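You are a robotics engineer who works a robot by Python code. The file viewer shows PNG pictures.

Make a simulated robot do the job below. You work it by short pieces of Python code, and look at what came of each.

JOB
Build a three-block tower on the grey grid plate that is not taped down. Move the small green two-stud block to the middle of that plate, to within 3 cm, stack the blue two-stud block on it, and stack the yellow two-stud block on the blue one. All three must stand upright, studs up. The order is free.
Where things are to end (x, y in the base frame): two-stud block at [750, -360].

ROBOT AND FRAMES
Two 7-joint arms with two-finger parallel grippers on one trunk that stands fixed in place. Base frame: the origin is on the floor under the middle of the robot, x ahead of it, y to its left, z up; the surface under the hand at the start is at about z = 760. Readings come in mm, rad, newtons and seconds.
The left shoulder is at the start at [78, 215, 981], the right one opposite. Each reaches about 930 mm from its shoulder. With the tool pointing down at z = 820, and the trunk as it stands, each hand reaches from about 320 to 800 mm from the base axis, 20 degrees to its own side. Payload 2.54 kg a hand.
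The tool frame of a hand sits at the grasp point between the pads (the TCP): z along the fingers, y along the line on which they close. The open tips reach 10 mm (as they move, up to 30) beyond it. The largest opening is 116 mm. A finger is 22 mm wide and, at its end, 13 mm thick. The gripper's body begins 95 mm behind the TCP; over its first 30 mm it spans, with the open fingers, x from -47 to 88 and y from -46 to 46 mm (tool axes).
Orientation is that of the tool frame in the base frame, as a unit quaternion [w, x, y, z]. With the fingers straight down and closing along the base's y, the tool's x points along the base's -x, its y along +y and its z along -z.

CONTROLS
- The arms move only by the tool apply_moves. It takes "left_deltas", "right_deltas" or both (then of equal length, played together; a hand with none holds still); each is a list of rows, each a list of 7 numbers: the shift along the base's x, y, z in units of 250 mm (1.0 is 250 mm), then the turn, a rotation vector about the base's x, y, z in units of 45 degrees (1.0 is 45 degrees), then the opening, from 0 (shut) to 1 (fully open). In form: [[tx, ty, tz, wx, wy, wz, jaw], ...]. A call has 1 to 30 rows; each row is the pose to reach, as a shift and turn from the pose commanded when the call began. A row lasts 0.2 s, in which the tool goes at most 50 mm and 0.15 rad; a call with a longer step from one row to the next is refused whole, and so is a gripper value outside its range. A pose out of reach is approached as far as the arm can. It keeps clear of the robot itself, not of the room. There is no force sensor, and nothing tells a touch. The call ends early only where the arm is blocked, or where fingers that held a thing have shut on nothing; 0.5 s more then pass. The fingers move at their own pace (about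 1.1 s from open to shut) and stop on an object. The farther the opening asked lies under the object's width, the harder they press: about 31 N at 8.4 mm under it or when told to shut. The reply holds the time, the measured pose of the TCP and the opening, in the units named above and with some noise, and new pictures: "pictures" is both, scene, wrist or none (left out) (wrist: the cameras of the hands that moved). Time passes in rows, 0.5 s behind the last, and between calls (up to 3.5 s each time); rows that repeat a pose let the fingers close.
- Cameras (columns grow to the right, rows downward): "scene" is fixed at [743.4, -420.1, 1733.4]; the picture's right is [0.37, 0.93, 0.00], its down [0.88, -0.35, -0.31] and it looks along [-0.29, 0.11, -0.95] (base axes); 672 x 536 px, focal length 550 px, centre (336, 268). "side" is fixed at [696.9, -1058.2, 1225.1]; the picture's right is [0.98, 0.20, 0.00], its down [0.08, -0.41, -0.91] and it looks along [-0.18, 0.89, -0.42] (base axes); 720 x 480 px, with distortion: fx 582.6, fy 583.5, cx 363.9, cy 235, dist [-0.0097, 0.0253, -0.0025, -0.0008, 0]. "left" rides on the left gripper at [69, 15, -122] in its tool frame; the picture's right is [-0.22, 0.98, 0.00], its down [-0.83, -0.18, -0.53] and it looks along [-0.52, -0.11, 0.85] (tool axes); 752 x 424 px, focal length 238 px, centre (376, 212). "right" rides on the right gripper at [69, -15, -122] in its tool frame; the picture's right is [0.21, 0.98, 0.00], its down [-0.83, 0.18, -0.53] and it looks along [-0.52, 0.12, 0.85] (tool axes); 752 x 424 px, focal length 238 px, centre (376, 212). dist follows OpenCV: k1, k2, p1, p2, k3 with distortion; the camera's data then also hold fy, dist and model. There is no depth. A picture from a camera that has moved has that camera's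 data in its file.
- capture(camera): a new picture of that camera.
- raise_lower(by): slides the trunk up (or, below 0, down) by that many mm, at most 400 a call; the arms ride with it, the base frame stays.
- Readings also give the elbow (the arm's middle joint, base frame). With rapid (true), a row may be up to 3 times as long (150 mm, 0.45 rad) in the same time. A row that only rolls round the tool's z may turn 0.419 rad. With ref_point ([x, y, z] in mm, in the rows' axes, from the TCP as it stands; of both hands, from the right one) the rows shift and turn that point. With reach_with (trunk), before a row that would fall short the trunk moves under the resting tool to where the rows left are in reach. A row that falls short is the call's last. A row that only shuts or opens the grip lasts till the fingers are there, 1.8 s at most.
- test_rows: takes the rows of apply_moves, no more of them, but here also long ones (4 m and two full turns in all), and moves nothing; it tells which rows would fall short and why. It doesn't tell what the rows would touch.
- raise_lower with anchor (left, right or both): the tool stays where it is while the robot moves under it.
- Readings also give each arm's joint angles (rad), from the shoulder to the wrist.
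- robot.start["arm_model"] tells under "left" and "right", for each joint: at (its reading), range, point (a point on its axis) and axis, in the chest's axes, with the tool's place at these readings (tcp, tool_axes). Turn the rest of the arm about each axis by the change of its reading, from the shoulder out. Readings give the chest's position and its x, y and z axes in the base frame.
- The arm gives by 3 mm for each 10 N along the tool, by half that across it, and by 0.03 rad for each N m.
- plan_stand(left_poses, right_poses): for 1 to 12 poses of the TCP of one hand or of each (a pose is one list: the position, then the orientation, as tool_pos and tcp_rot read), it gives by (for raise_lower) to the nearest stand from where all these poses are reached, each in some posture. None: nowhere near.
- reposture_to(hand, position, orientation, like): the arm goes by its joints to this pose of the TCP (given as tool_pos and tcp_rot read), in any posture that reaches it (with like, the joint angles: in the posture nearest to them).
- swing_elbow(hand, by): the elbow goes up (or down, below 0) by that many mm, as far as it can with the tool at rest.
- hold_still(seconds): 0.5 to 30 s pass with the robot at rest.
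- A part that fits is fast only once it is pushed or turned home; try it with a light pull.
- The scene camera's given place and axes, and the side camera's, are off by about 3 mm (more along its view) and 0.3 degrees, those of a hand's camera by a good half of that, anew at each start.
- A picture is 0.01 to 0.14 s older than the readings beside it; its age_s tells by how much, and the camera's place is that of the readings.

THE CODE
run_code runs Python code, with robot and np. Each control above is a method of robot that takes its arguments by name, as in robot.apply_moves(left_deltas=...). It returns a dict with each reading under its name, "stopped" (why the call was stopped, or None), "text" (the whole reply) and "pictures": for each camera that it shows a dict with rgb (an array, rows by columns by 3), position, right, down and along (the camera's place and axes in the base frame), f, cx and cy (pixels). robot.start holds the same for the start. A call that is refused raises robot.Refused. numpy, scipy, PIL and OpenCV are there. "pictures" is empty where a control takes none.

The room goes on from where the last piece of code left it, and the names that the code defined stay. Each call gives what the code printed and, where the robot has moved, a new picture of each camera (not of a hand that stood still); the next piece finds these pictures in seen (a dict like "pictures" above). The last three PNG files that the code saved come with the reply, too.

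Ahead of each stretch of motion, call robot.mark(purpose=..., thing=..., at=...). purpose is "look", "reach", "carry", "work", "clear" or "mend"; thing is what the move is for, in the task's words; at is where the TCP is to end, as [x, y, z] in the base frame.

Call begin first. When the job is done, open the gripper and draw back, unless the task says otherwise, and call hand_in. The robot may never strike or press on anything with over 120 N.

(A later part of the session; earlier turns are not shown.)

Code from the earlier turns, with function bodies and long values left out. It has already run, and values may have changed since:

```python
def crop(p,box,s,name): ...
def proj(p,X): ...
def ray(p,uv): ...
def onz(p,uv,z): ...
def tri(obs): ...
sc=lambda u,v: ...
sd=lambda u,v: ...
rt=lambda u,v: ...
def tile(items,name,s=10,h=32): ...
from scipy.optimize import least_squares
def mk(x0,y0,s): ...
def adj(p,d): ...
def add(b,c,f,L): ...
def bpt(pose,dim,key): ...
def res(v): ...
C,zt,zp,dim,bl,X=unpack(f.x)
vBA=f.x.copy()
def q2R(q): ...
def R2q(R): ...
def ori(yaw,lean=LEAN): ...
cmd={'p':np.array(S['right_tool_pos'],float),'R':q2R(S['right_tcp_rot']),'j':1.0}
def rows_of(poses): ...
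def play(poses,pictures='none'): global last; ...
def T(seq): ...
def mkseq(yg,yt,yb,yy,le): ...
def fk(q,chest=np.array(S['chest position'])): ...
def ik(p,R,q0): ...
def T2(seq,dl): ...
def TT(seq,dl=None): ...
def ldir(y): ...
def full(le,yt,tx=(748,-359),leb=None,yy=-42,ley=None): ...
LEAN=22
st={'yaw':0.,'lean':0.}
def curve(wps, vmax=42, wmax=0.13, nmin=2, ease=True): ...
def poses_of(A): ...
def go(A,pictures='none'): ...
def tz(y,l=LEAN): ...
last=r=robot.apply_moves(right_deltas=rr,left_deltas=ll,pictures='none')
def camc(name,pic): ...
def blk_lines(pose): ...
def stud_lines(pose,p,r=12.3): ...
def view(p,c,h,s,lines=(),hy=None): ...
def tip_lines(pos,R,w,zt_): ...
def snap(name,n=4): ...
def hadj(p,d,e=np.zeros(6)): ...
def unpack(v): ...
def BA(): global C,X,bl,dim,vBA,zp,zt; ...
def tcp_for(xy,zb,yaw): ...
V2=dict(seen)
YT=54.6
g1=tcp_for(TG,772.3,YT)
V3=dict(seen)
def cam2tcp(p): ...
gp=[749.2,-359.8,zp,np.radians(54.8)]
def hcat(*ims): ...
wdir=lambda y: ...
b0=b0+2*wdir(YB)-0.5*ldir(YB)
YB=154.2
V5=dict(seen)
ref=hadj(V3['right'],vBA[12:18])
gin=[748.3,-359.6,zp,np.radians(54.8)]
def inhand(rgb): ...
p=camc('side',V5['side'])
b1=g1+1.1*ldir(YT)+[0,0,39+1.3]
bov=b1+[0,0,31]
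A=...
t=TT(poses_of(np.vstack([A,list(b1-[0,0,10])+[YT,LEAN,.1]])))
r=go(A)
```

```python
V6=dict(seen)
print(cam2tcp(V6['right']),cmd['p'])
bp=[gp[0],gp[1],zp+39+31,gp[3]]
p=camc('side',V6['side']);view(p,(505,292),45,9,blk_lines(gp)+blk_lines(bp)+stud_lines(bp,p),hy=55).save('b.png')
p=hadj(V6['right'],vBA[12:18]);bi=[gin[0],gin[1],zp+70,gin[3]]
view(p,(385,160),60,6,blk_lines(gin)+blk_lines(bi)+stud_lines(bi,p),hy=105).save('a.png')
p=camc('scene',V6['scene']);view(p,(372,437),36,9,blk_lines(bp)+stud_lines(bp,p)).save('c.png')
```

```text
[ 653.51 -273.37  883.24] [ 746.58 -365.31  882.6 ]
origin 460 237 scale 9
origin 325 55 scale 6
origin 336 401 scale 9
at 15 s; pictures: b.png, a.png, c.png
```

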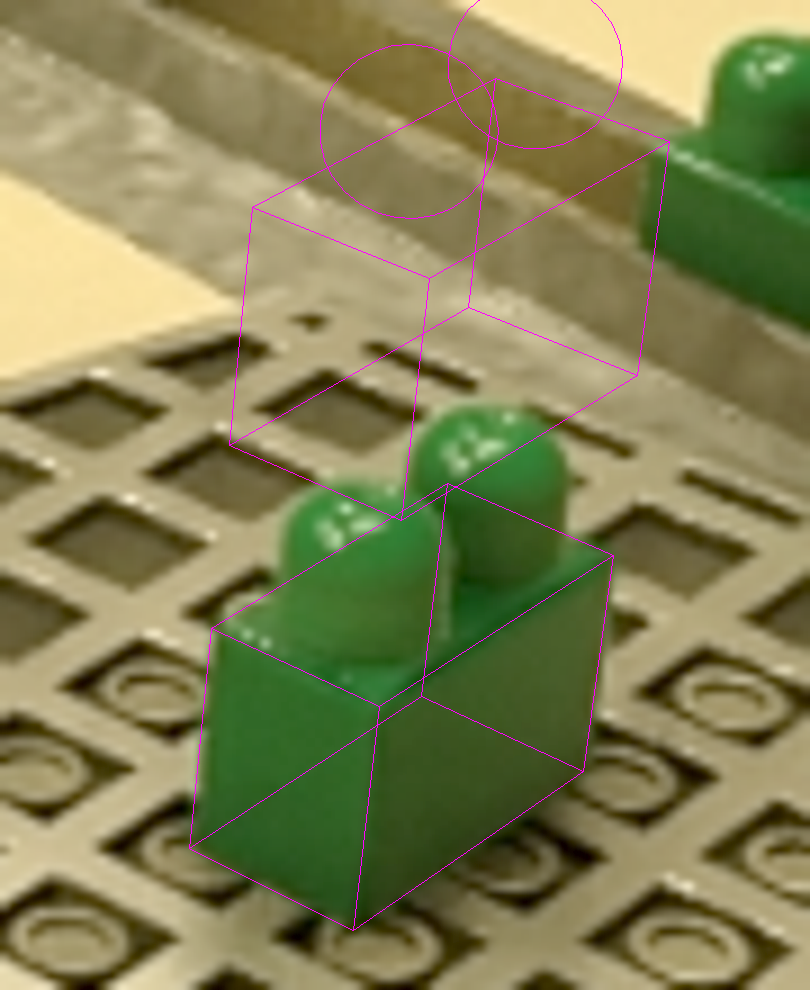

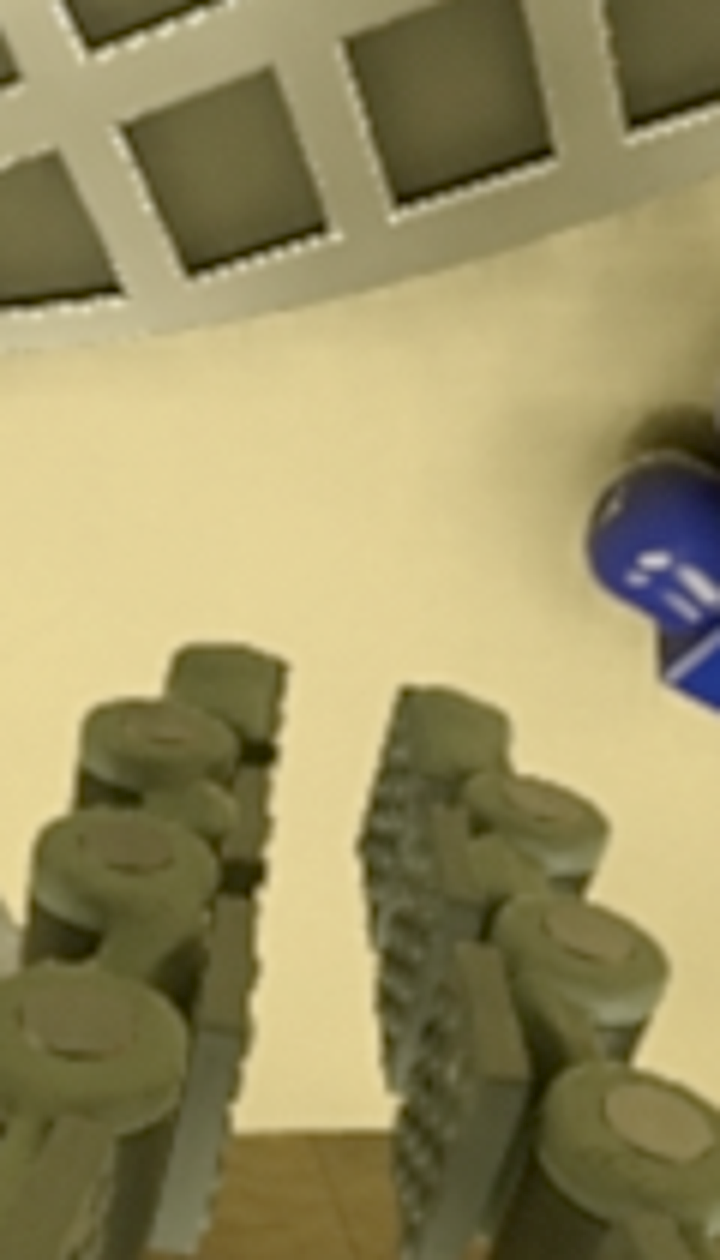

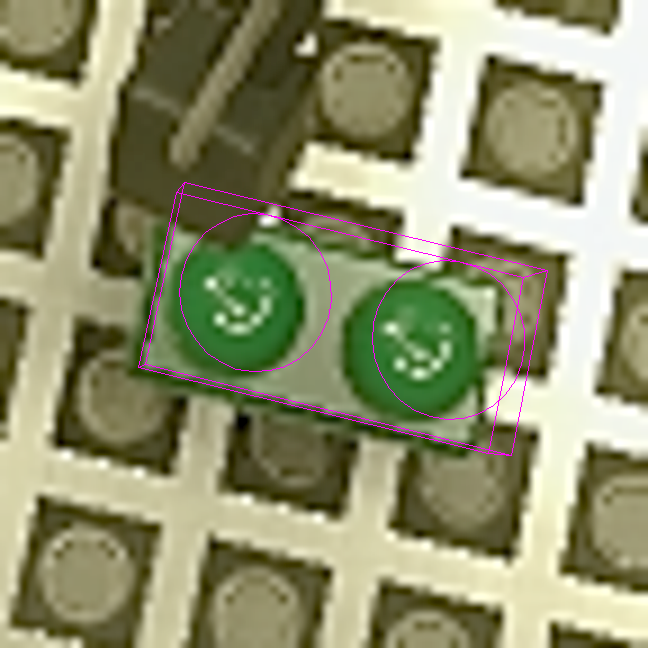

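```python
print(last['text'])
cmd['p']=np.array(last['right_tool_pos'],float);cmd['R']=q2R(last['right_tcp_rot']);cmd['j']=.1
st.update(yaw=YT+57.87,lean=22)
view(V6['right'],(468,142),60,9).save('a.png')
hcat(view(V6['side'],(386,285),32,10),view(V6['scene'],(362,325),32,10)).save('b.png')
hcat(inhand(V2['right']['rgb']),inhand(V3['right']['rgb'])).save('c.png')
```

```text
time: 14.9
left_tool_pos: [380.8, 140.6, 1097.1]
left_tcp_rot: [0.001, -0.001, 1.0, 0.0]
left_width: 116.2
left_joint angles: [2.466, 0.707, -1.62, 1.766, -0.766, 1.929, -1.946]
left_elbow: [249.5, 427.4, 1199.2]
right_tool_pos: [654.5, -271.3, 884.6]
right_tcp_rot: [-0.104, 0.816, -0.546, -0.159]
right_width: 12.1
right_joint angles: [2.039, -0.138, 2.227, 0.911, 1.066, 1.77, 0.62]
right_elbow: [393.3, -183.1, 1128.3]
right joints allow a turn about the tool's z of: [2.443, -3.665]
trunk travel left (down, up): [-218.0, 71.0]
chest position: [47.4, 0.8, 980.8]
chest axes: [[1.0, 0.0, 0.0], [0.0, 1.0, 0.0], [0.0, 0.0, 1.0]]
stopped in row 7 (right hand): the held thing left the tool; the commanded pose is now the measured one
origin 408 82 scale 9
origin 354 253 scale 10
origin 330 293 scale 10
origin 343 118 scale 8
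origin 343 118 scale 8
at 15 s; pictures: a.png, b.png, c.png
```

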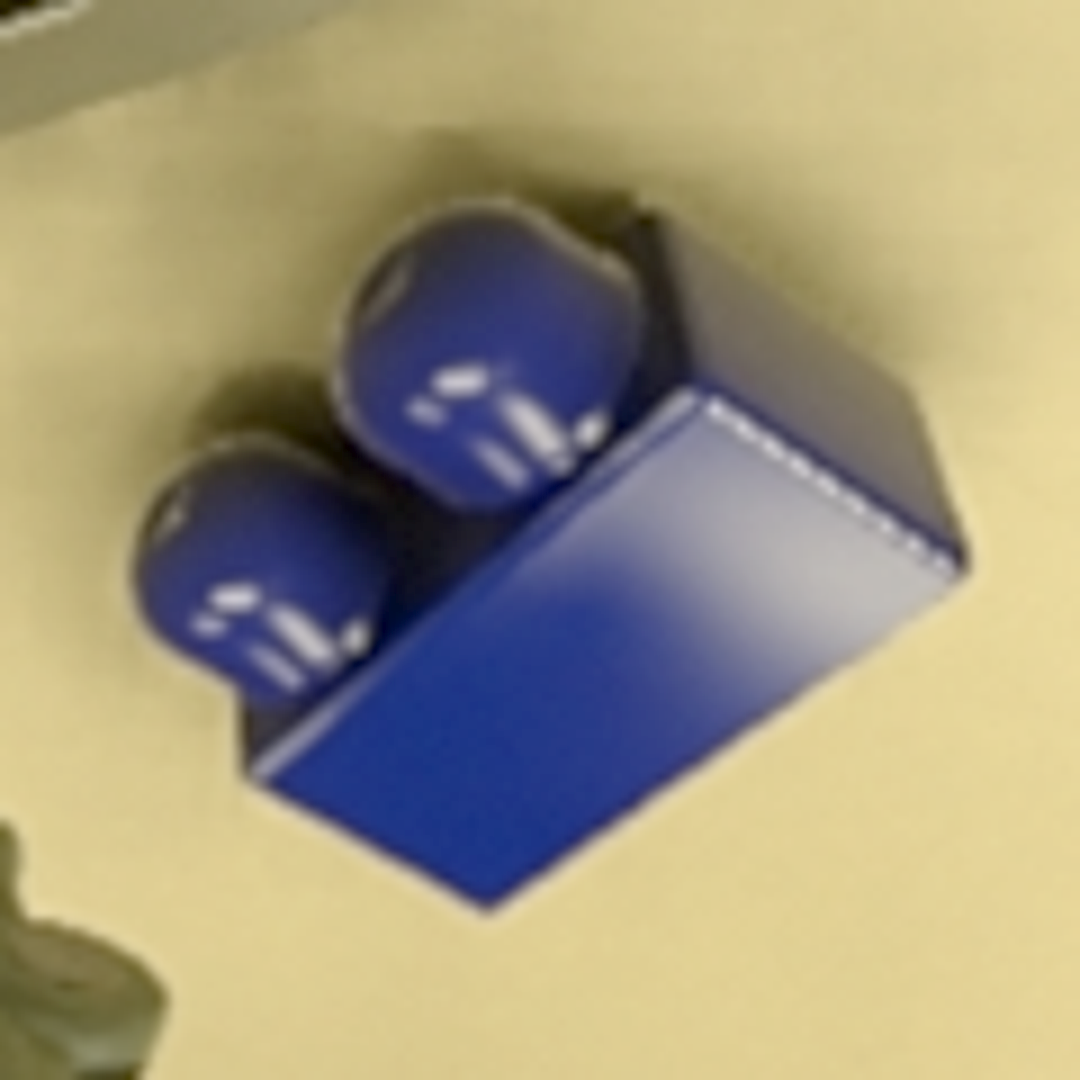

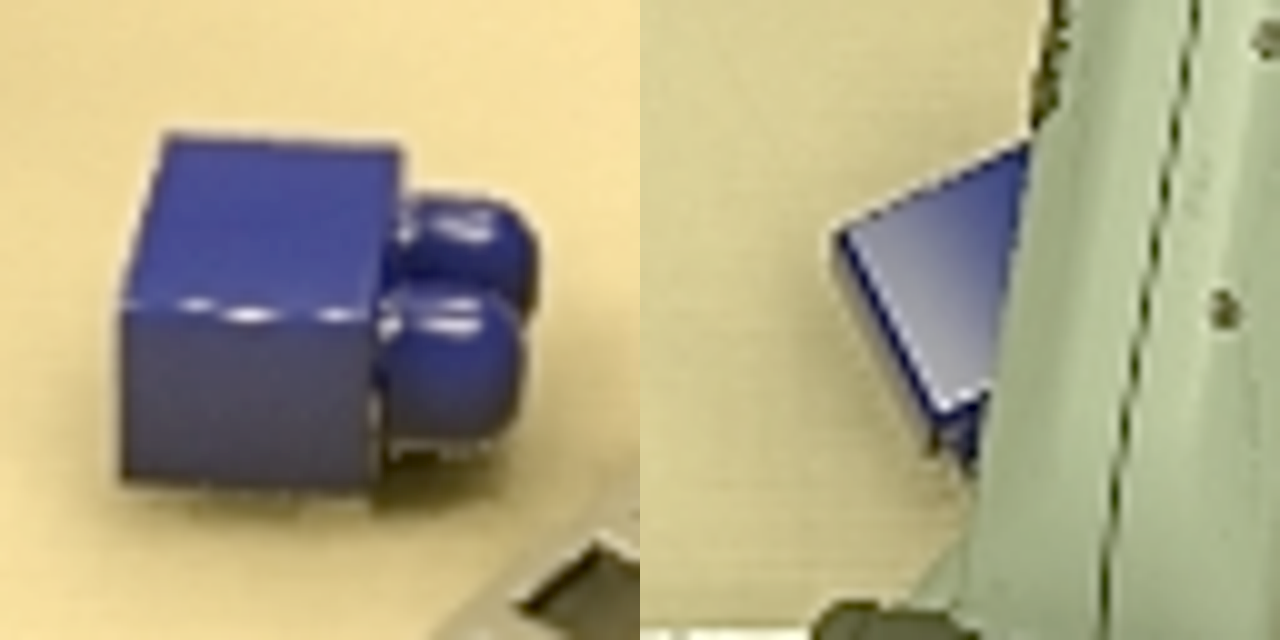

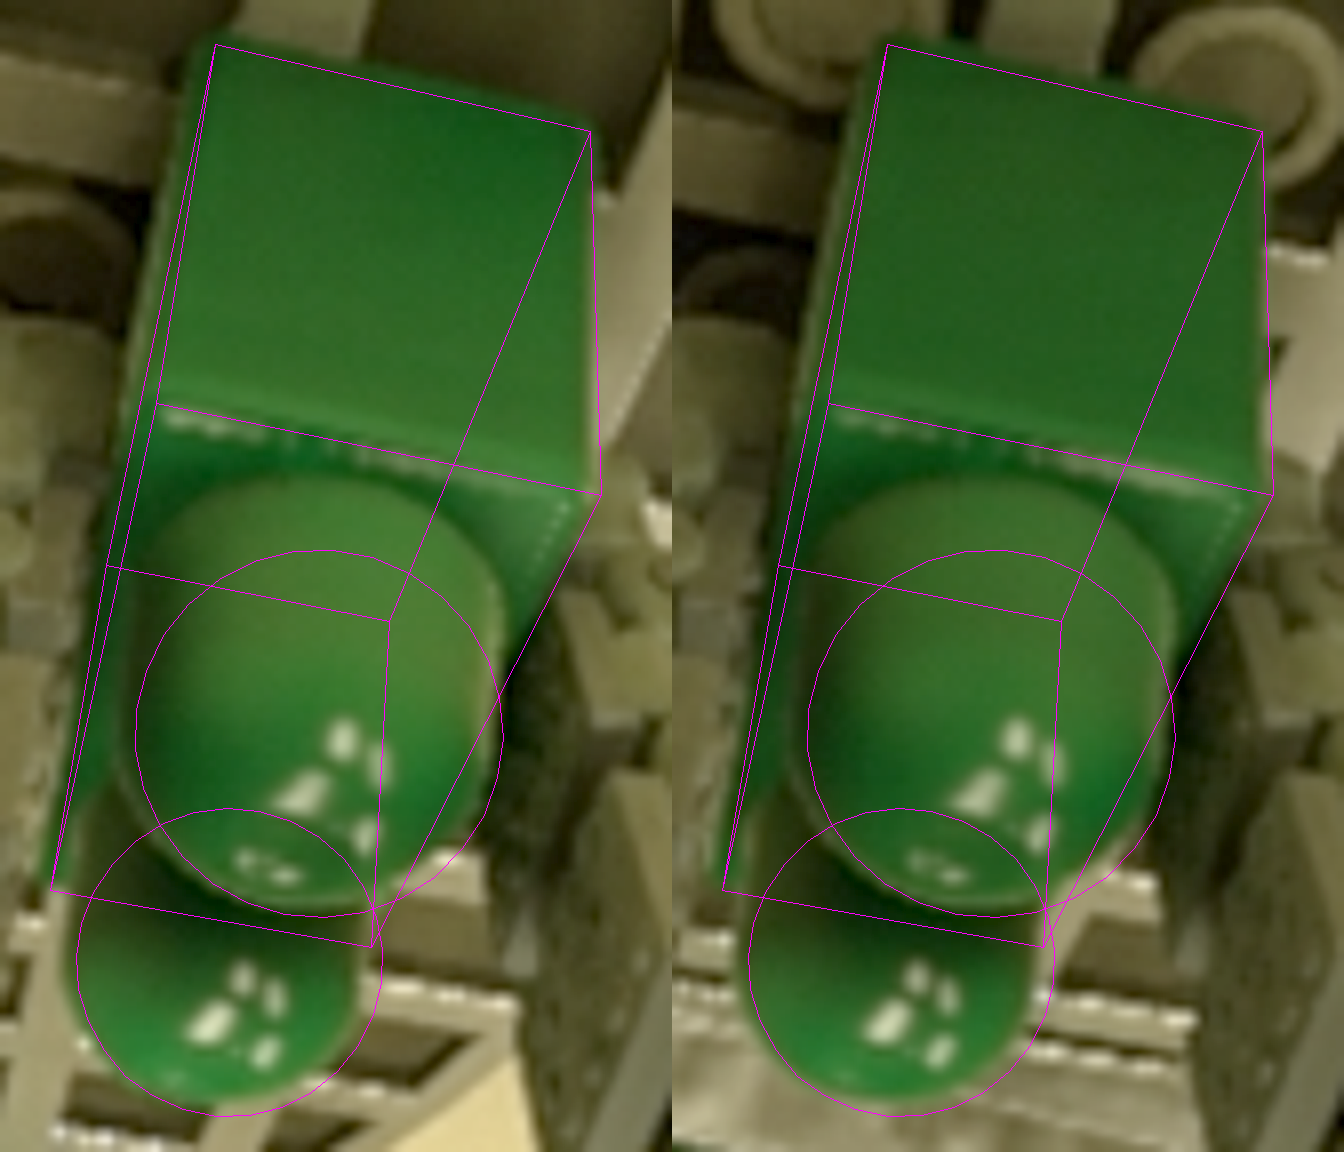

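```python
def lpt(key,d=None):
    L,W,H,Hs,pit=dim if d is None else d
    return np.array([key[0]*pit/2,0,Hs]) if len(key)==1 else np.array([key[0]*L/2,key[1]*W/2,key[2]*H])
def lying(v):
    u=np.array([np.cos(v[2]),np.sin(v[2]),0]);l=np.array([-u[1],u[0],0])
    return np.array([v[0],v[1],zt+15.3]),np.stack([l,[0,0,1],u],1)
ob={'side':(camc('side',V6['side']),mk(354,253,10),[((-1,1,0),(118,305)),((-1,1,1),(373,322)),((1,1,0),(163,130)),((1,1,1),(402,144)),((-1,-1,0),(118,486)),((-1,-1,1),(370,502))]),
'scene':(camc('scene',V6['scene']),mk(330,293,10),[((-1,1,0),(192,232)),((-1,1,1),(300,422))]),
'hand':(hadj(V6['right'],vBA[12:18]),mk(408,82,9),[((-1,1,0),(975,570)),((-1,1,1),(692,388)),((1,1,1),(240,775)),((1,1,0),(488,920)),((-1,-1,1),(648,190)),((-1,-1,0),(912,385))])}
for use in(['side','scene'],['hand'],list(ob)):
    def r_(v):
        o,M=lying(v);return np.concatenate([proj(ob[c][0],o+M@lpt(k))[0]-ob[c][1](*uv) for c in use for k,uv in ob[c][2]])
    f=least_squares(r_,[550,-280,0]);print(use,f.x[:2],np.degrees(f.x[2]),np.std(f.fun))
bo,bM=lying(f.x); DL=np.degrees(f.x[2])
print(proj(ob['hand'][0],X['dot1']))
bc=bo+bM[:,2]*21
def at(c,y,l,d=12): return (np.array(c,float)-tz(y,l)*d,ori(y,l),.8)
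for a in (40,50,60):
  # camera on the upper side at the pick-up
  pick=[((650,-285,890),ori(55,-10),.8),at(bc,DL,-a,70),at(bc,DL,-a),at(bc+[0,0,60],DL,-a)]
  print('up',a,'pick',TT(pick))
  print('    direct',TT(pick+[at((660,-330,880),-15,10),at((749,-360,870),-35.3,90-a),at((749,-360,825),-35.3,90-a)]))
  print('    table',TT(pick+[at((540,-380,850),0,0),at((540,-440,810),0,90-a),at((540,-440,781),0,90-a)]))
for a in (25,35,45):
  pick=[at(bc,DL+180,a,70),at(bc,DL+180,a),at(bc+[0,0,60],DL+180,a)]
  print('low',a,'pick',TT(pick))
  print('    direct',TT(pick+[at((680,-330,880),160,0),at((749,-360,870),144.7,a-90),at((749,-360,825),144.7,a-90)]))
```

```text
['side', 'scene'] [ 543.87 -282.16] 4.988705936593013 0.6957284381829267
['hand'] [ 541.36 -287.59] 3.382992862409069 0.8823501422258005
['side', 'scene', 'hand'] [ 542.51 -287.07] 3.9129972002095283 1.6902197373441186
[[588.11  36.24]]
up 40 pick right short: row 2 (row 2: joint 3, 6 at its end (1 is at the shoulder); short by 6.0 mm and 0.105 rad
    direct right short: row 2, 6, 7 (row 2: joint 3, 6 at its end (1 is at the shoulder); short by 6.0 mm and 0.105 rad
    table right short: row 2 (row 2: joint 3, 6 at its end (1 is at the shoulder); short by 6.0 mm and 0.105 rad
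up 50 pick right short: row 2, 3, 4 (row 2: joint 6 at its end (1 is at the shoulder); short by 32.0 mm and 0.471 rad; no clear posture reaches the last pose from here; it does with the tool turned by [0.017, -0.262, 0.0] rad about the base axes
    direct right short: row 2, 3, 4, 5, 6, 7 (row 2: joint 6 at its end (1 is at the shoulder); short by 32.0 mm and 0.471 rad
    table right short: row 2, 3, 4 (row 2: joint 6 at its end (1 is at the shoulder); short by 32.0 mm and 0.471 rad
up 60 pick right short: row 2, 3, 4 (row 2: joint 3, 6 at its end (1 is at the shoulder); short by 45.0 mm and 0.681 rad; no clear posture reaches the last pose from here; it does with the tool turned by [0.035, -0.524, 0.0] rad about the base axes
    direct right short: row 2, 3, 4, 5, 6, 7 (row 2: joint 3, 6 at its end (1 is at the shoulder); short by 45.0 mm and 0.681 rad
    table right short: row 2, 3, 4, 5 (row 2: joint 3, 6 at its end (1 is at the shoulder); short by 45.0 mm and 0.681 rad
low 25 pick every row is in reach
    direct right short: row 5, 6 (row 5: the arm would meet the robot's body; short by 25.0 mm and 0.436 rad
low 35 pick every row is in reach
    direct right short: row 5, 6 (row 5: the arm would meet the robot's body; short by 12.0 mm and 0.192 rad
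low 45 pick right short: row 1, 2, 3 (row 1: joint 3, 6 at its end (1 is at the shoulder); short by 39.0 mm and 0.716 rad; the last pose is in reach with the trunk moved by 50.0 mm
    direct right short: row 1, 2, 3, 5 (row 1: joint 3, 6 at its end (1 is at the shoulder); short by 39.0 mm and 0.716 rad
at 15 s; pictures: scene, side
```

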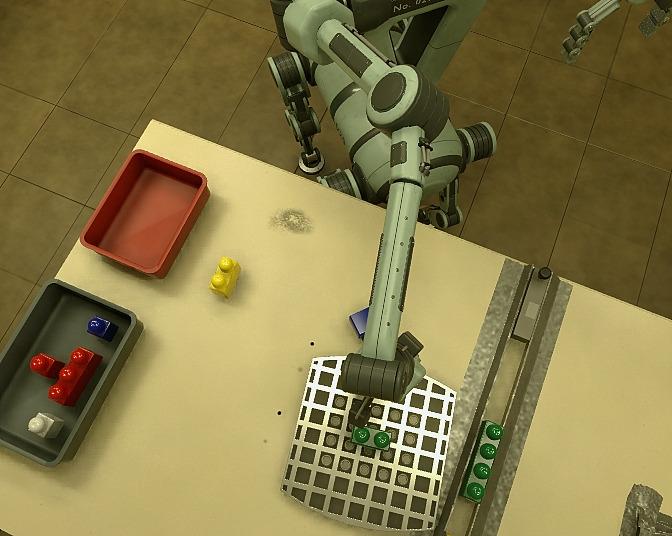

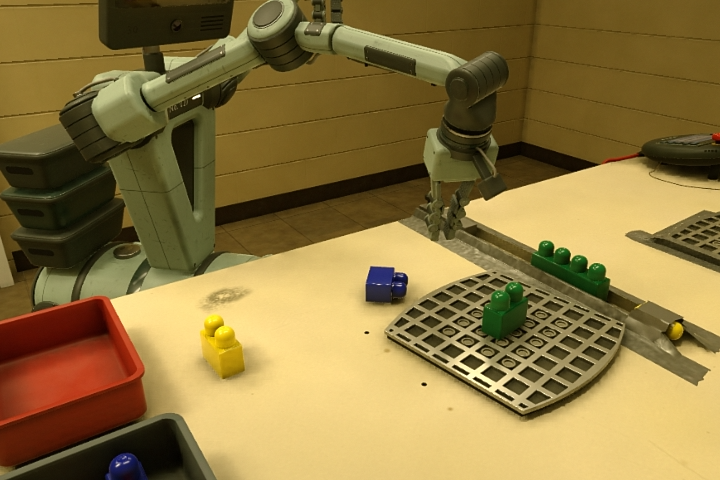

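```python
bc=np.array([543.2,-284,zt+15.5])+ldir(4.2)*21; DL=4.2
for dz in (0,35,65):
  for a in (38,42,46,50):
    D=np.array([0,0,-dz])
    pick=[at(bc+D+[0,0,55],DL+180,a-8,22),at(bc+D,DL+180,a,22),at(bc+D+[0,0,50],DL+175,a-15,22)]
    print(dz,a,TT(pick+[at(D+(680,-330,880),160,-5,22),at(D+(749,-360,866),144.7,a-90,22),at(D+(749,-360,826),144.7,a-90,22)]))
```

```text
0 38 right short: row 5, 6 (row 5: the arm would meet the robot's body; short by 14.0 mm and 0.192 rad
0 42 right short: row 5, 6 (row 5: the arm would meet the robot's body; short by 16.0 mm and 0.192 rad
0 46 right short: row 2, 5 (row 2: joint 3, 6 at its end (1 is at the shoulder); short by 9.0 mm and 0.035 rad
0 50 right short: row 1, 2, 5 (row 1: joint 3, 6 at its end (1 is at the shoulder); short by 23.0 mm and 0.384 rad
35 38 right short: row 5, 6 (row 5: the arm would meet the robot's body; short by 14.0 mm and 0.175 rad
35 42 right short: row 5 (row 5: the arm would meet the robot's body; short by 10.0 mm and 0.122 rad
35 46 right short: row 5 (row 5: the arm would meet the robot's body; short by 4.0 mm and 0.052 rad
35 50 right short: row 2 (row 2: joint 3, 6 at its end (1 is at the shoulder); short by 34.0 mm and 0.087 rad
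65 38 right short: row 5, 6 (row 5: the arm would meet the robot's body; short by 11.0 mm and 0.14 rad
65 42 every row is in reach
65 46 every row is in reach
65 50 right short: row 2 (row 2: joint 3, 6 at its end (1 is at the shoulder); short by 26.0 mm and 0.07 rad
at 15 s; pictures: scene, side
```

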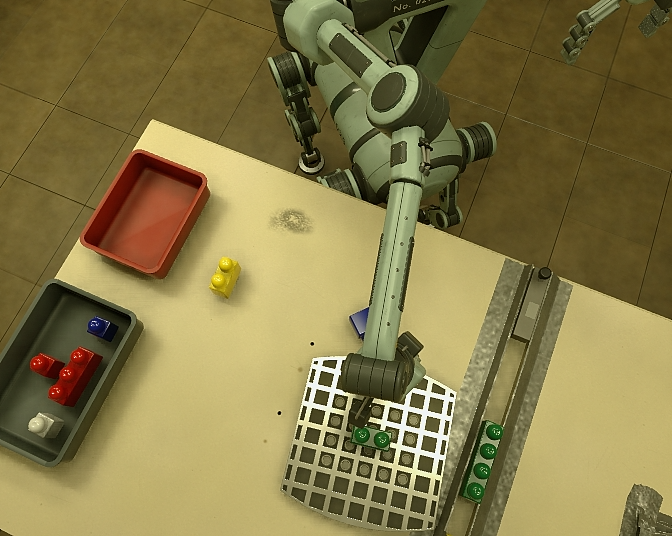

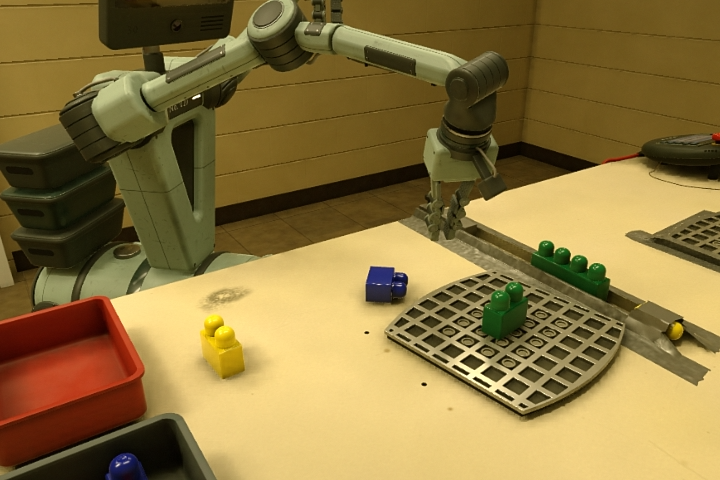

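```python
YP=184.2; AP=35
bo=np.array([543.3,-283.5,zt])
Tp=bo+ldir(4.2)*15+[0,0,10.3]
p0=Tp-tz(YP,AP)*26
ppre=p0-tz(YP,AP)*42
A=curve([[628,-277,866,155,29,.78],list(ppre)+[YP,AP,.78]],wmax=.14)
for SD in [(640,-530),(670,-550),(700,-570)]:
    s0=np.array([SD[0],SD[1],zt+15.5])-tz(144.7,-55)*26
    s1=np.array([SD[0],SD[1],zt+10])-tz(144.7,-8)*26
    rest=[list(p0)+[YP,AP,.78],list(p0+[0,0,45])+[YP,AP-10,.4],[600,-420,860,160,-25,.4],list(s0+[0,0,25])+[144.7,-55,.4],list(s0)+[144.7,-55,.4],list(s1)+[144.7,-8,.4],list(s1+[0,0,70])+[144.7,-8,.4],[746,-358,885,144.7,-8,.4],[746,-358,840,144.7,-8,.4],[740,-354,915,144.7,-8,.7],[420,-517,870,138,22,.5],[401,-500,799,138,22,.5],[420,-500,860,130,22,.5],list(g1+[0,0,112])+[YT,22,.1]]
    print(SD,TT(poses_of(np.vstack([A,rest]))))
print(A)
assert 'every row' in TT(poses_of(np.vstack([A,rest[:2]])))
robot.mark(purpose='mend',thing='blue two-stud block',at=[float(x) for x in p0])
r=go(A)
```

```text
(640, -530) every row is in reach
(670, -550) every row is in reach
(700, -570) every row is in reach
[[ 652.98 -271.9   884.39  116.27   22.54    0.2 ]
 [ 649.93 -272.89  883.17  122.72   23.51    0.35]
 [ 645.67 -273.98  880.51  130.3    24.71    0.51]
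 [ 640.78 -275.    876.8   137.87   25.96    0.64]
 [ 635.38 -275.94  872.33  145.44   27.27    0.73]
 [ 629.59 -276.79  867.37  152.99   28.63    0.78]
 [ 623.25 -277.56  861.26  160.54   30.05    0.78]
 [ 615.82 -278.27  852.2   168.06   31.54    0.78]
 [ 607.5  -278.91  840.93  175.58   33.12    0.78]
 [ 600.83 -279.34  831.57  181.2    34.34    0.78]
 [ 597.16 -279.54  826.41  184.2    35.      0.78]]
stopped None t 17.8 pos [596.6, -279.6, 825.6] err [-0.56 -0.06 -0.81] rot err [ 0.08 -0.16  0.23] w 90.4 q [1.861, -0.204, 2.255, 0.75, 0.641, 1.937, -0.487]
at 18 s; pictures: scene, right, side
```

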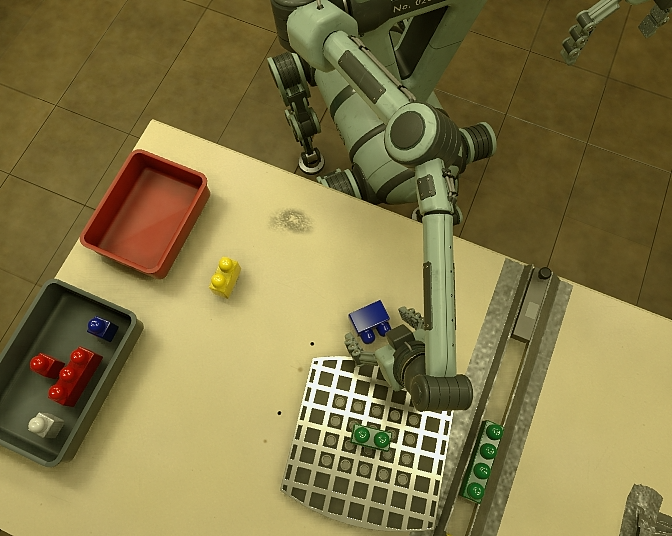

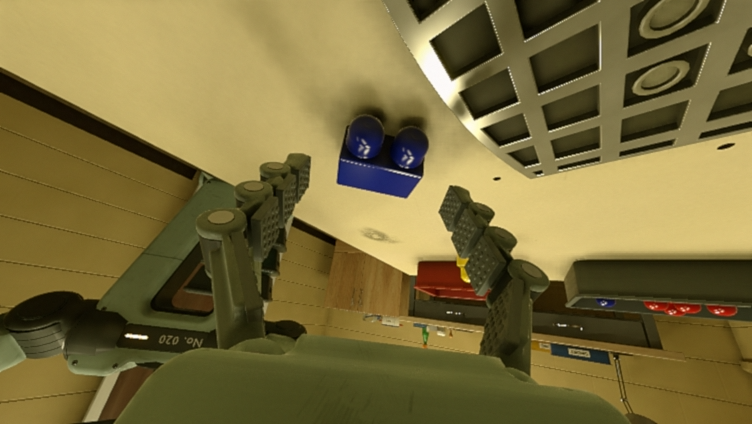

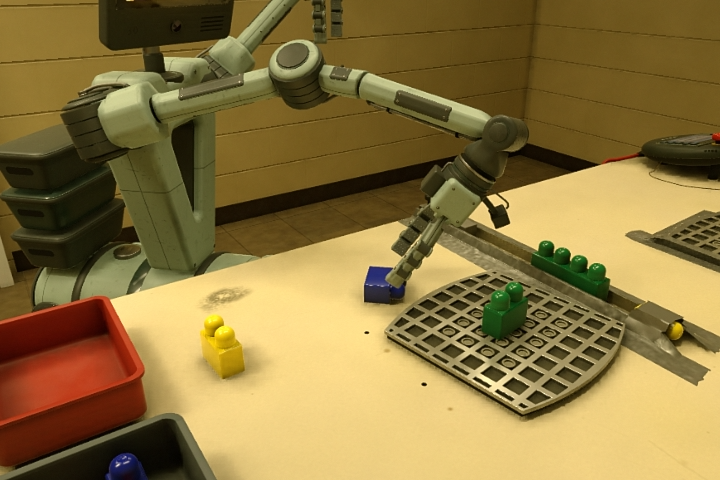

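```python
V7=dict(seen); pos=np.array(last['right_tool_pos']);R=q2R(last['right_tcp_rot'])
print(cam2tcp(V7['right']),pos)
def gl(o,M,p=None):
    L=[np.array([o+M@lpt((a,b,t)) for a,b in[(-1,-1),(1,-1),(1,1),(-1,1),(-1,-1)]]) for t in(0,1)]
    L+=[np.array([o+M@lpt((a,b,0)),o+M@lpt((a,b,1))]) for a in(-1,1) for b in(-1,1)]
    if p is not None:
      for a in(-1,1):
        c=o+M@lpt((a,));d=c-p['position'];d/=np.linalg.norm(d);u=np.cross(d,[0,1,.1]);u/=np.linalg.norm(u);v=np.cross(d,u)
        L.append(np.array([c+12.3*(u*np.cos(t)+v*np.sin(t)) for t in np.linspace(0,2*np.pi,30)]))
    return L
o,M=lying([543.3,-283.5,np.radians(4.2)]);tl=tip_lines(pos,R,90.4,20)
p=hadj(V7['right'],vBA[12:18]);view(p,(382,165),95,7,gl(o,M,p)+tl,hy=65).save('a.png');print(proj(p,[X['dot1'],X['dot2'],X['c1']]))
p=camc('side',V7['side']);a=view(p,(392,275),40,9,gl(o,M,p)+tl)
p=camc('scene',V7['scene']);b=view(p,(378,328),40,9,gl(o,M,p)+tl);hcat(a,b).save('b.png')
```

```text
[ 596.29 -282.57  825.5 ] [ 596.6 -279.6  825.6]
origin 287 100 scale 7
[[492.21 177.67]
 [718.13 144.43]
 [525.05 176.99]]
origin 352 235 scale 9
origin 338 288 scale 9
at 18 s; pictures: a.png, b.png
```

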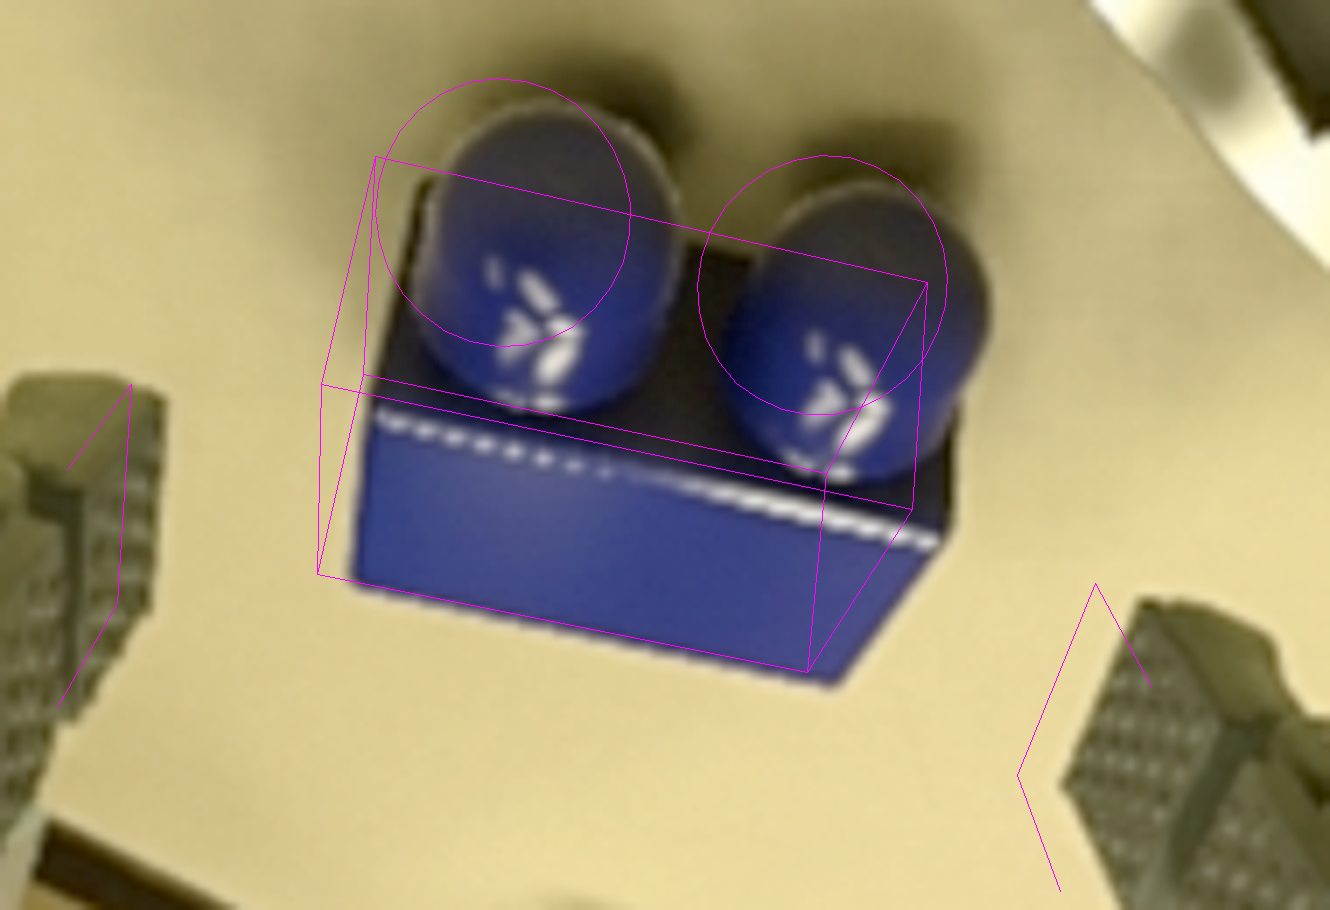

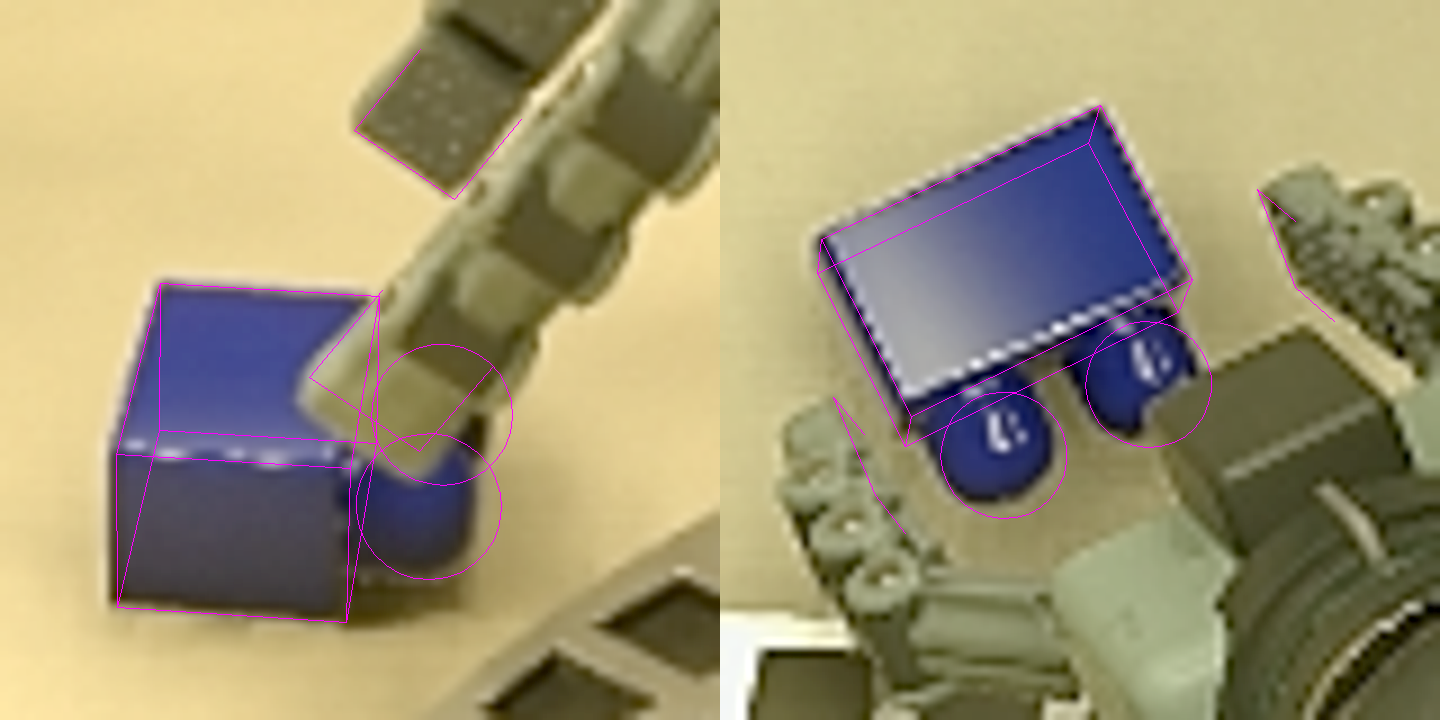

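```python
RD={'V7':(pos,R)}
p0=p0+[-0.5,0,0.6]
A=curve([list(p0)+[YP,AP,.72]],vmax=22)
A=np.vstack([A,list(p0)+[YP,AP,0]])
assert 'every row' in TT(poses_of(A))
robot.mark(purpose='mend',thing='blue two-stud block',at=[float(x) for x in p0])
r=go(A)
```

```text
stopped None t 19.6 pos [571.8, -283.8, 793.2] err [-0.83 -2.49  0.6 ] rot err [ 0.15 -0.16  0.08] w 63.3 q [1.871, -0.279, 2.257, 0.96, 0.653, 1.808, -0.555]
at 20 s; pictures: scene, right, side
```

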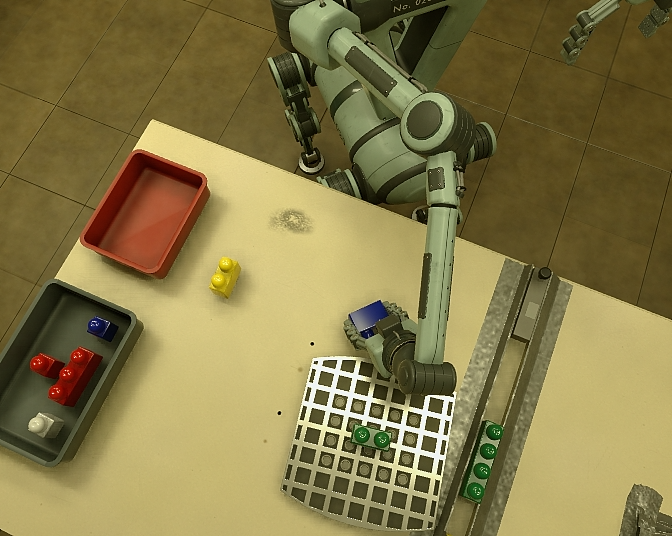

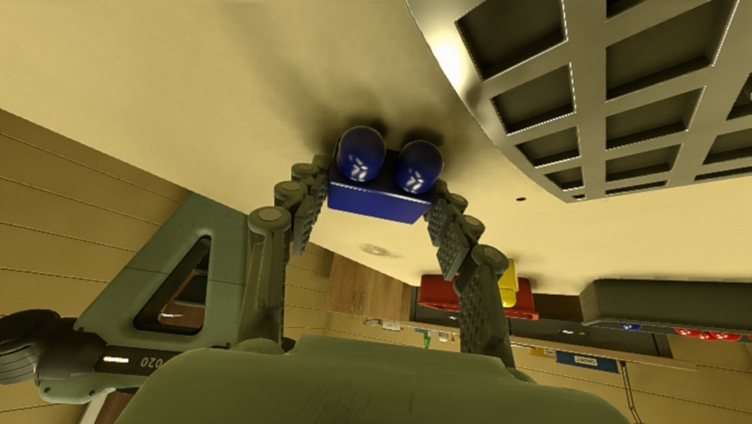

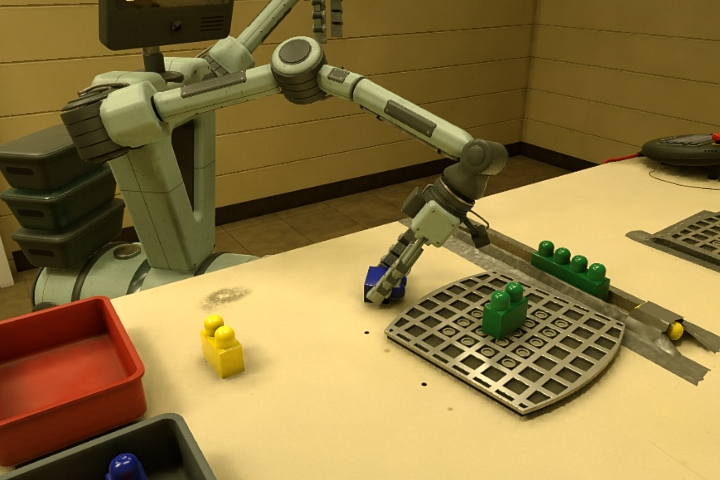

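```python
V8=dict(seen); pos=np.array(last['right_tool_pos']);R=q2R(last['right_tcp_rot']);RD['V8']=(pos,R)
o,M=lying([542.3,-285.5,np.radians(4.2)])
oh=R.inv().apply(o); oh[1]=0; print('block base centre in the tool frame',oh)
p=camc('side',V8['side']);view(p,(392,280),40,9,gl(o,M,p)+tip_lines(pos,R,63,26)).save('a.png')
SD=np.array([640,-530.]);YS=144.6
s0=np.array([*SD,zt])-ori(YS,-55).apply(oh)
A=curve([list(p0+[0,-6,26])+[YP-1,AP-5,0],[575,-390,833,166,-8,0],list(s0+[-4,8,24])+[YS+1,-52,0],list(s0+[0,0,8])+[YS,-55,0]],wmax=.135)
print(A)
for pp,RR,j in poses_of(A):
    c=pp+RR.apply(R.inv().apply(np.vstack(gl(o,M))-pos)); print(round(c[:,2].min()),end=' ')
t=TT(poses_of(np.vstack([A,list(s0)+[YS,-55,0]])));print(t);assert 'every row' in t
robot.mark(purpose='mend',thing='blue two-stud block',at=[float(x) for x in s0])
r=go(A)
```

```text
block base centre in the tool frame [ -17.14    0.   -934.08]
origin 352 240 scale 9
[[ 572.63 -284.91  812.78  183.6    31.75    0.  ]
 [ 572.67 -294.63  822.03  181.87   25.58    0.  ]
 [ 572.85 -308.29  826.13  179.15   18.54    0.  ]
 [ 573.14 -323.79  829.02  176.03   11.67    0.  ]
 [ 573.55 -341.41  831.07  172.67    4.9     0.  ]
 [ 574.12 -362.37  832.43  169.18   -1.79    0.  ]
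 [ 575.17 -393.05  832.97  165.78   -8.47    0.  ]
 [ 586.55 -431.7   827.41  163.36  -13.68    0.  ]
 [ 607.69 -464.86  816.11  161.7   -17.17    0.  ]
 [ 632.97 -493.89  802.07  160.49  -19.67    0.  ]
 [ 660.28 -520.17  786.49  159.55  -21.58    0.  ]
 [ 688.73 -544.54  769.85  158.78  -23.1     0.  ]
 [ 717.86 -567.52  752.43  158.14  -24.36    0.  ]
 [ 747.41 -589.44  734.35  157.59  -25.44    0.  ]
 [ 777.2  -610.55  715.71  157.09  -26.39    0.  ]
 [ 807.12 -631.01  696.56  156.65  -27.25    0.  ]
 [ 837.07 -650.96  676.93  156.23  -28.05    0.  ]
 [ 866.99 -670.49  656.83  155.83  -28.81    0.  ]
 [ 896.81 -689.7   636.28  155.45  -29.55    0.  ]
 [ 926.47 -708.64  615.27  155.07  -30.3     0.  ]
 [ 955.92 -727.4   593.78  154.69  -31.06    0.  ]
 [ 985.1  -746.01  571.81  154.3   -31.86    0.  ]
 [1013.94 -764.53  549.34  153.89  -32.71    0.  ]
 [1042.39 -783.02  526.32  153.45  -33.63    0.  ]
 [1070.35 -801.51  502.73  152.99  -34.64    0.  ]
 [1097.73 -820.05  478.51  152.48  -35.76    0.  ]
 [1124.43 -838.71  453.61  151.92  -37.01    0.  ]
 [1150.28 -857.52  427.96  151.3   -38.42    0.  ]
 [1175.12 -876.56  401.49  150.6   -40.04    0.  ]
 [1198.69 -895.88  374.08  149.81  -41.9     0.  ]
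 [1220.66 -915.56  345.62  148.9   -44.06    0.  ]
 [1240.59 -935.67  315.98  147.84  -46.59    0.  ]
 [1257.81 -956.28  285.02  146.6   -49.58    0.  ]
 [1268.36 -972.04  260.85  145.51  -52.24    0.  ]
 [1271.71 -978.93  246.67  144.6   -55.      0.  ]]
779 785 787 788 788 789 789 784 773 759 744 728 710 693 674 655 636 616 596 575 554 532 510 487 464 440 415 390 365 338 310 282 252 230 217 REF the rows must be a list of 1 to 30 entries
Traceback (most recent call last):
  File "code30", line 12, in <module>
    t=TT(poses_of(np.vstack([A,list(s0)+[YS,-55,0]])));print(t);assert 'every row' in t
                                                                       ^^^^^^^^^^^^^^^^
AssertionError
at 20 s; pictures: a.png
```

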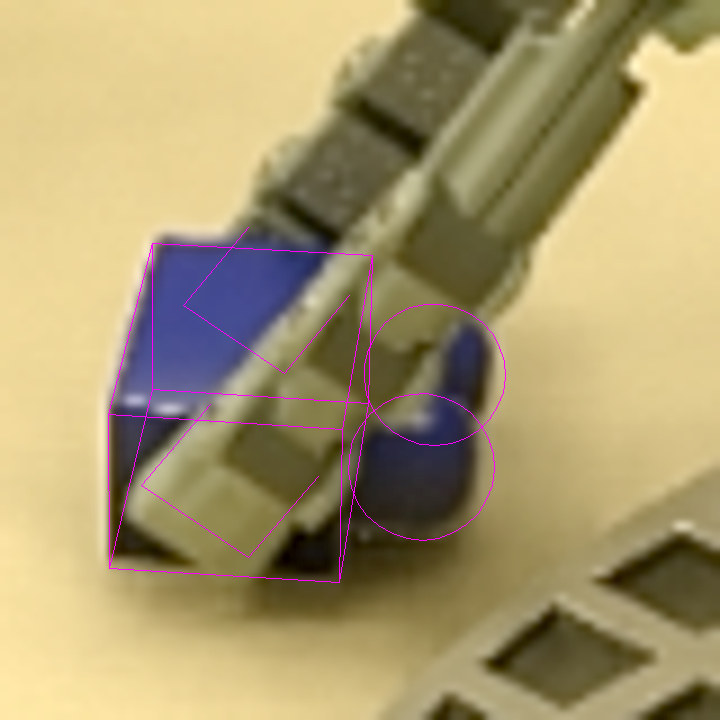

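```python
oh=R.inv().apply(o-pos); oh[1]=0; print('block base centre in the tool frame',oh)
s0=np.array([*SD,zt])-ori(YS,-55).apply(oh); print(s0)
A=curve([list(p0+[0,-6,26])+[YP-1,AP-5,0],[575,-390,836,166,-8,0],list(s0+[-4,8,24])+[YS+1,-52,0],list(s0+[0,0,8])+[YS,-55,0]],wmax=.135)
print(A)
low=[(pp+RR.apply(R.inv().apply(np.vstack(gl(o,M))-pos)))[:,2].min() for pp,RR,j in poses_of(A)];print(np.array(low))
print('stud axis at the end',(ori(YS,-55)*R.inv()).apply(M[:,2]))
t=TT(poses_of(np.vstack([A,list(s0)+[YS,-55,0]])));print(t);assert 'every row' in t and min(low)>765 and 785<s0[2]<795
robot.mark(purpose='mend',thing='blue two-stud block',at=[float(x) for x in s0])
r=go(A)
```

```text
block base centre in the tool frame [-14.26   0.    31.24]
[ 625.81 -519.91  790.  ]
[[ 572.63 -284.82  812.3   183.62   31.82    0.  ]
 [ 572.66 -294.71  822.68  181.96   25.78    0.  ]
 [ 572.85 -310.42  828.06  179.33   18.9     0.  ]
 [ 573.18 -328.97  831.82  176.23   12.22    0.  ]
 [ 573.64 -348.98  834.25  172.87    5.66    0.  ]
 [ 574.23 -369.26  835.57  169.47   -0.88    0.  ]
 [ 574.94 -388.62  836.    166.23   -7.5     0.  ]
 [ 577.12 -406.98  835.72  163.1   -14.17    0.  ]
 [ 582.08 -425.39  834.68  159.86  -20.79    0.  ]
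 [ 589.11 -443.86  832.71  156.6   -27.4     0.  ]
 [ 597.54 -462.39  829.61  153.38  -34.03    0.  ]
 [ 606.73 -480.98  825.15  150.27  -40.71    0.  ]
 [ 616.01 -499.63  819.06  147.36  -47.48    0.  ]
 [ 622.61 -513.63  812.26  145.37  -52.64    0.  ]
 [ 625.81 -519.91  798.    144.6   -55.      0.  ]]
[778.39 786.04 788.81 790.58 791.58 792.04 792.18 792.2  792.04 791.5
 790.38 788.45 785.43 781.28 768.32]
stud axis at the end [ 0. -0.  1.]
every row is in reach
stopped None t 23.2 pos [625.0, -520.4, 798.5] err [-0.81 -0.49  0.5 ] rot err [0.17 0.2  0.14] w 63.3 q [2.012, -0.286, 2.217, 1.885, 2.571, 0.611, -1.744]
at 23 s; pictures: scene, right, side
```

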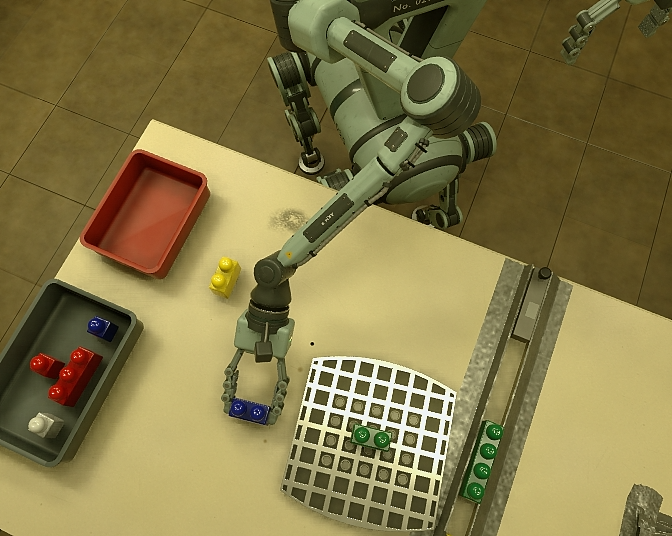

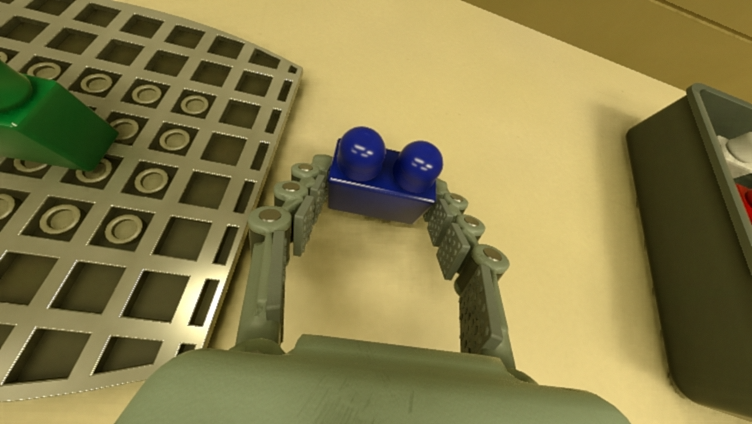

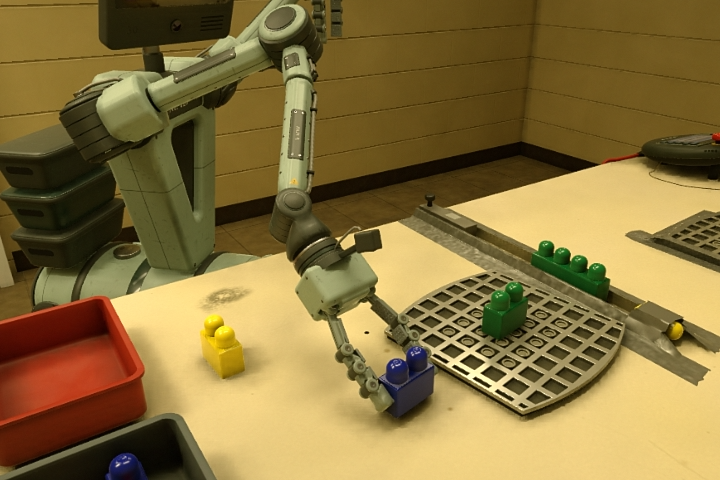

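```python
V9=dict(seen); pos=np.array(last['right_tool_pos']);R=q2R(last['right_tcp_rot']);RD['V9']=(pos,R)
o9=pos+R.apply(oh);M9=(R*RD['V8'][1].inv()).as_matrix()@M;print(o9,M9)
tl=tip_lines(pos,R,63,26)
p=camc('side',V9['side']);a=view(p,(403,382),42,9,gl(o9,M9,p)+tl)
p=camc('scene',V9['scene']);b=view(p,(252,408),36,9,gl(o9,M9,p)+tl);hcat(a,b).save('a.png')
hcat(view(V8['right'],(385,175),65,5),view(V9['right'],(385,175),65,5)).save('b.png')
```

```text
[ 639.11 -530.36  768.82] [[ 0.58 -0.82  0.01]
 [ 0.82  0.58 -0.01]
 [ 0.    0.01  1.  ]]
origin 361 340 scale 9
origin 216 372 scale 9
origin 320 110 scale 5
origin 320 110 scale 5
at 23 s; pictures: a.png, b.png
```

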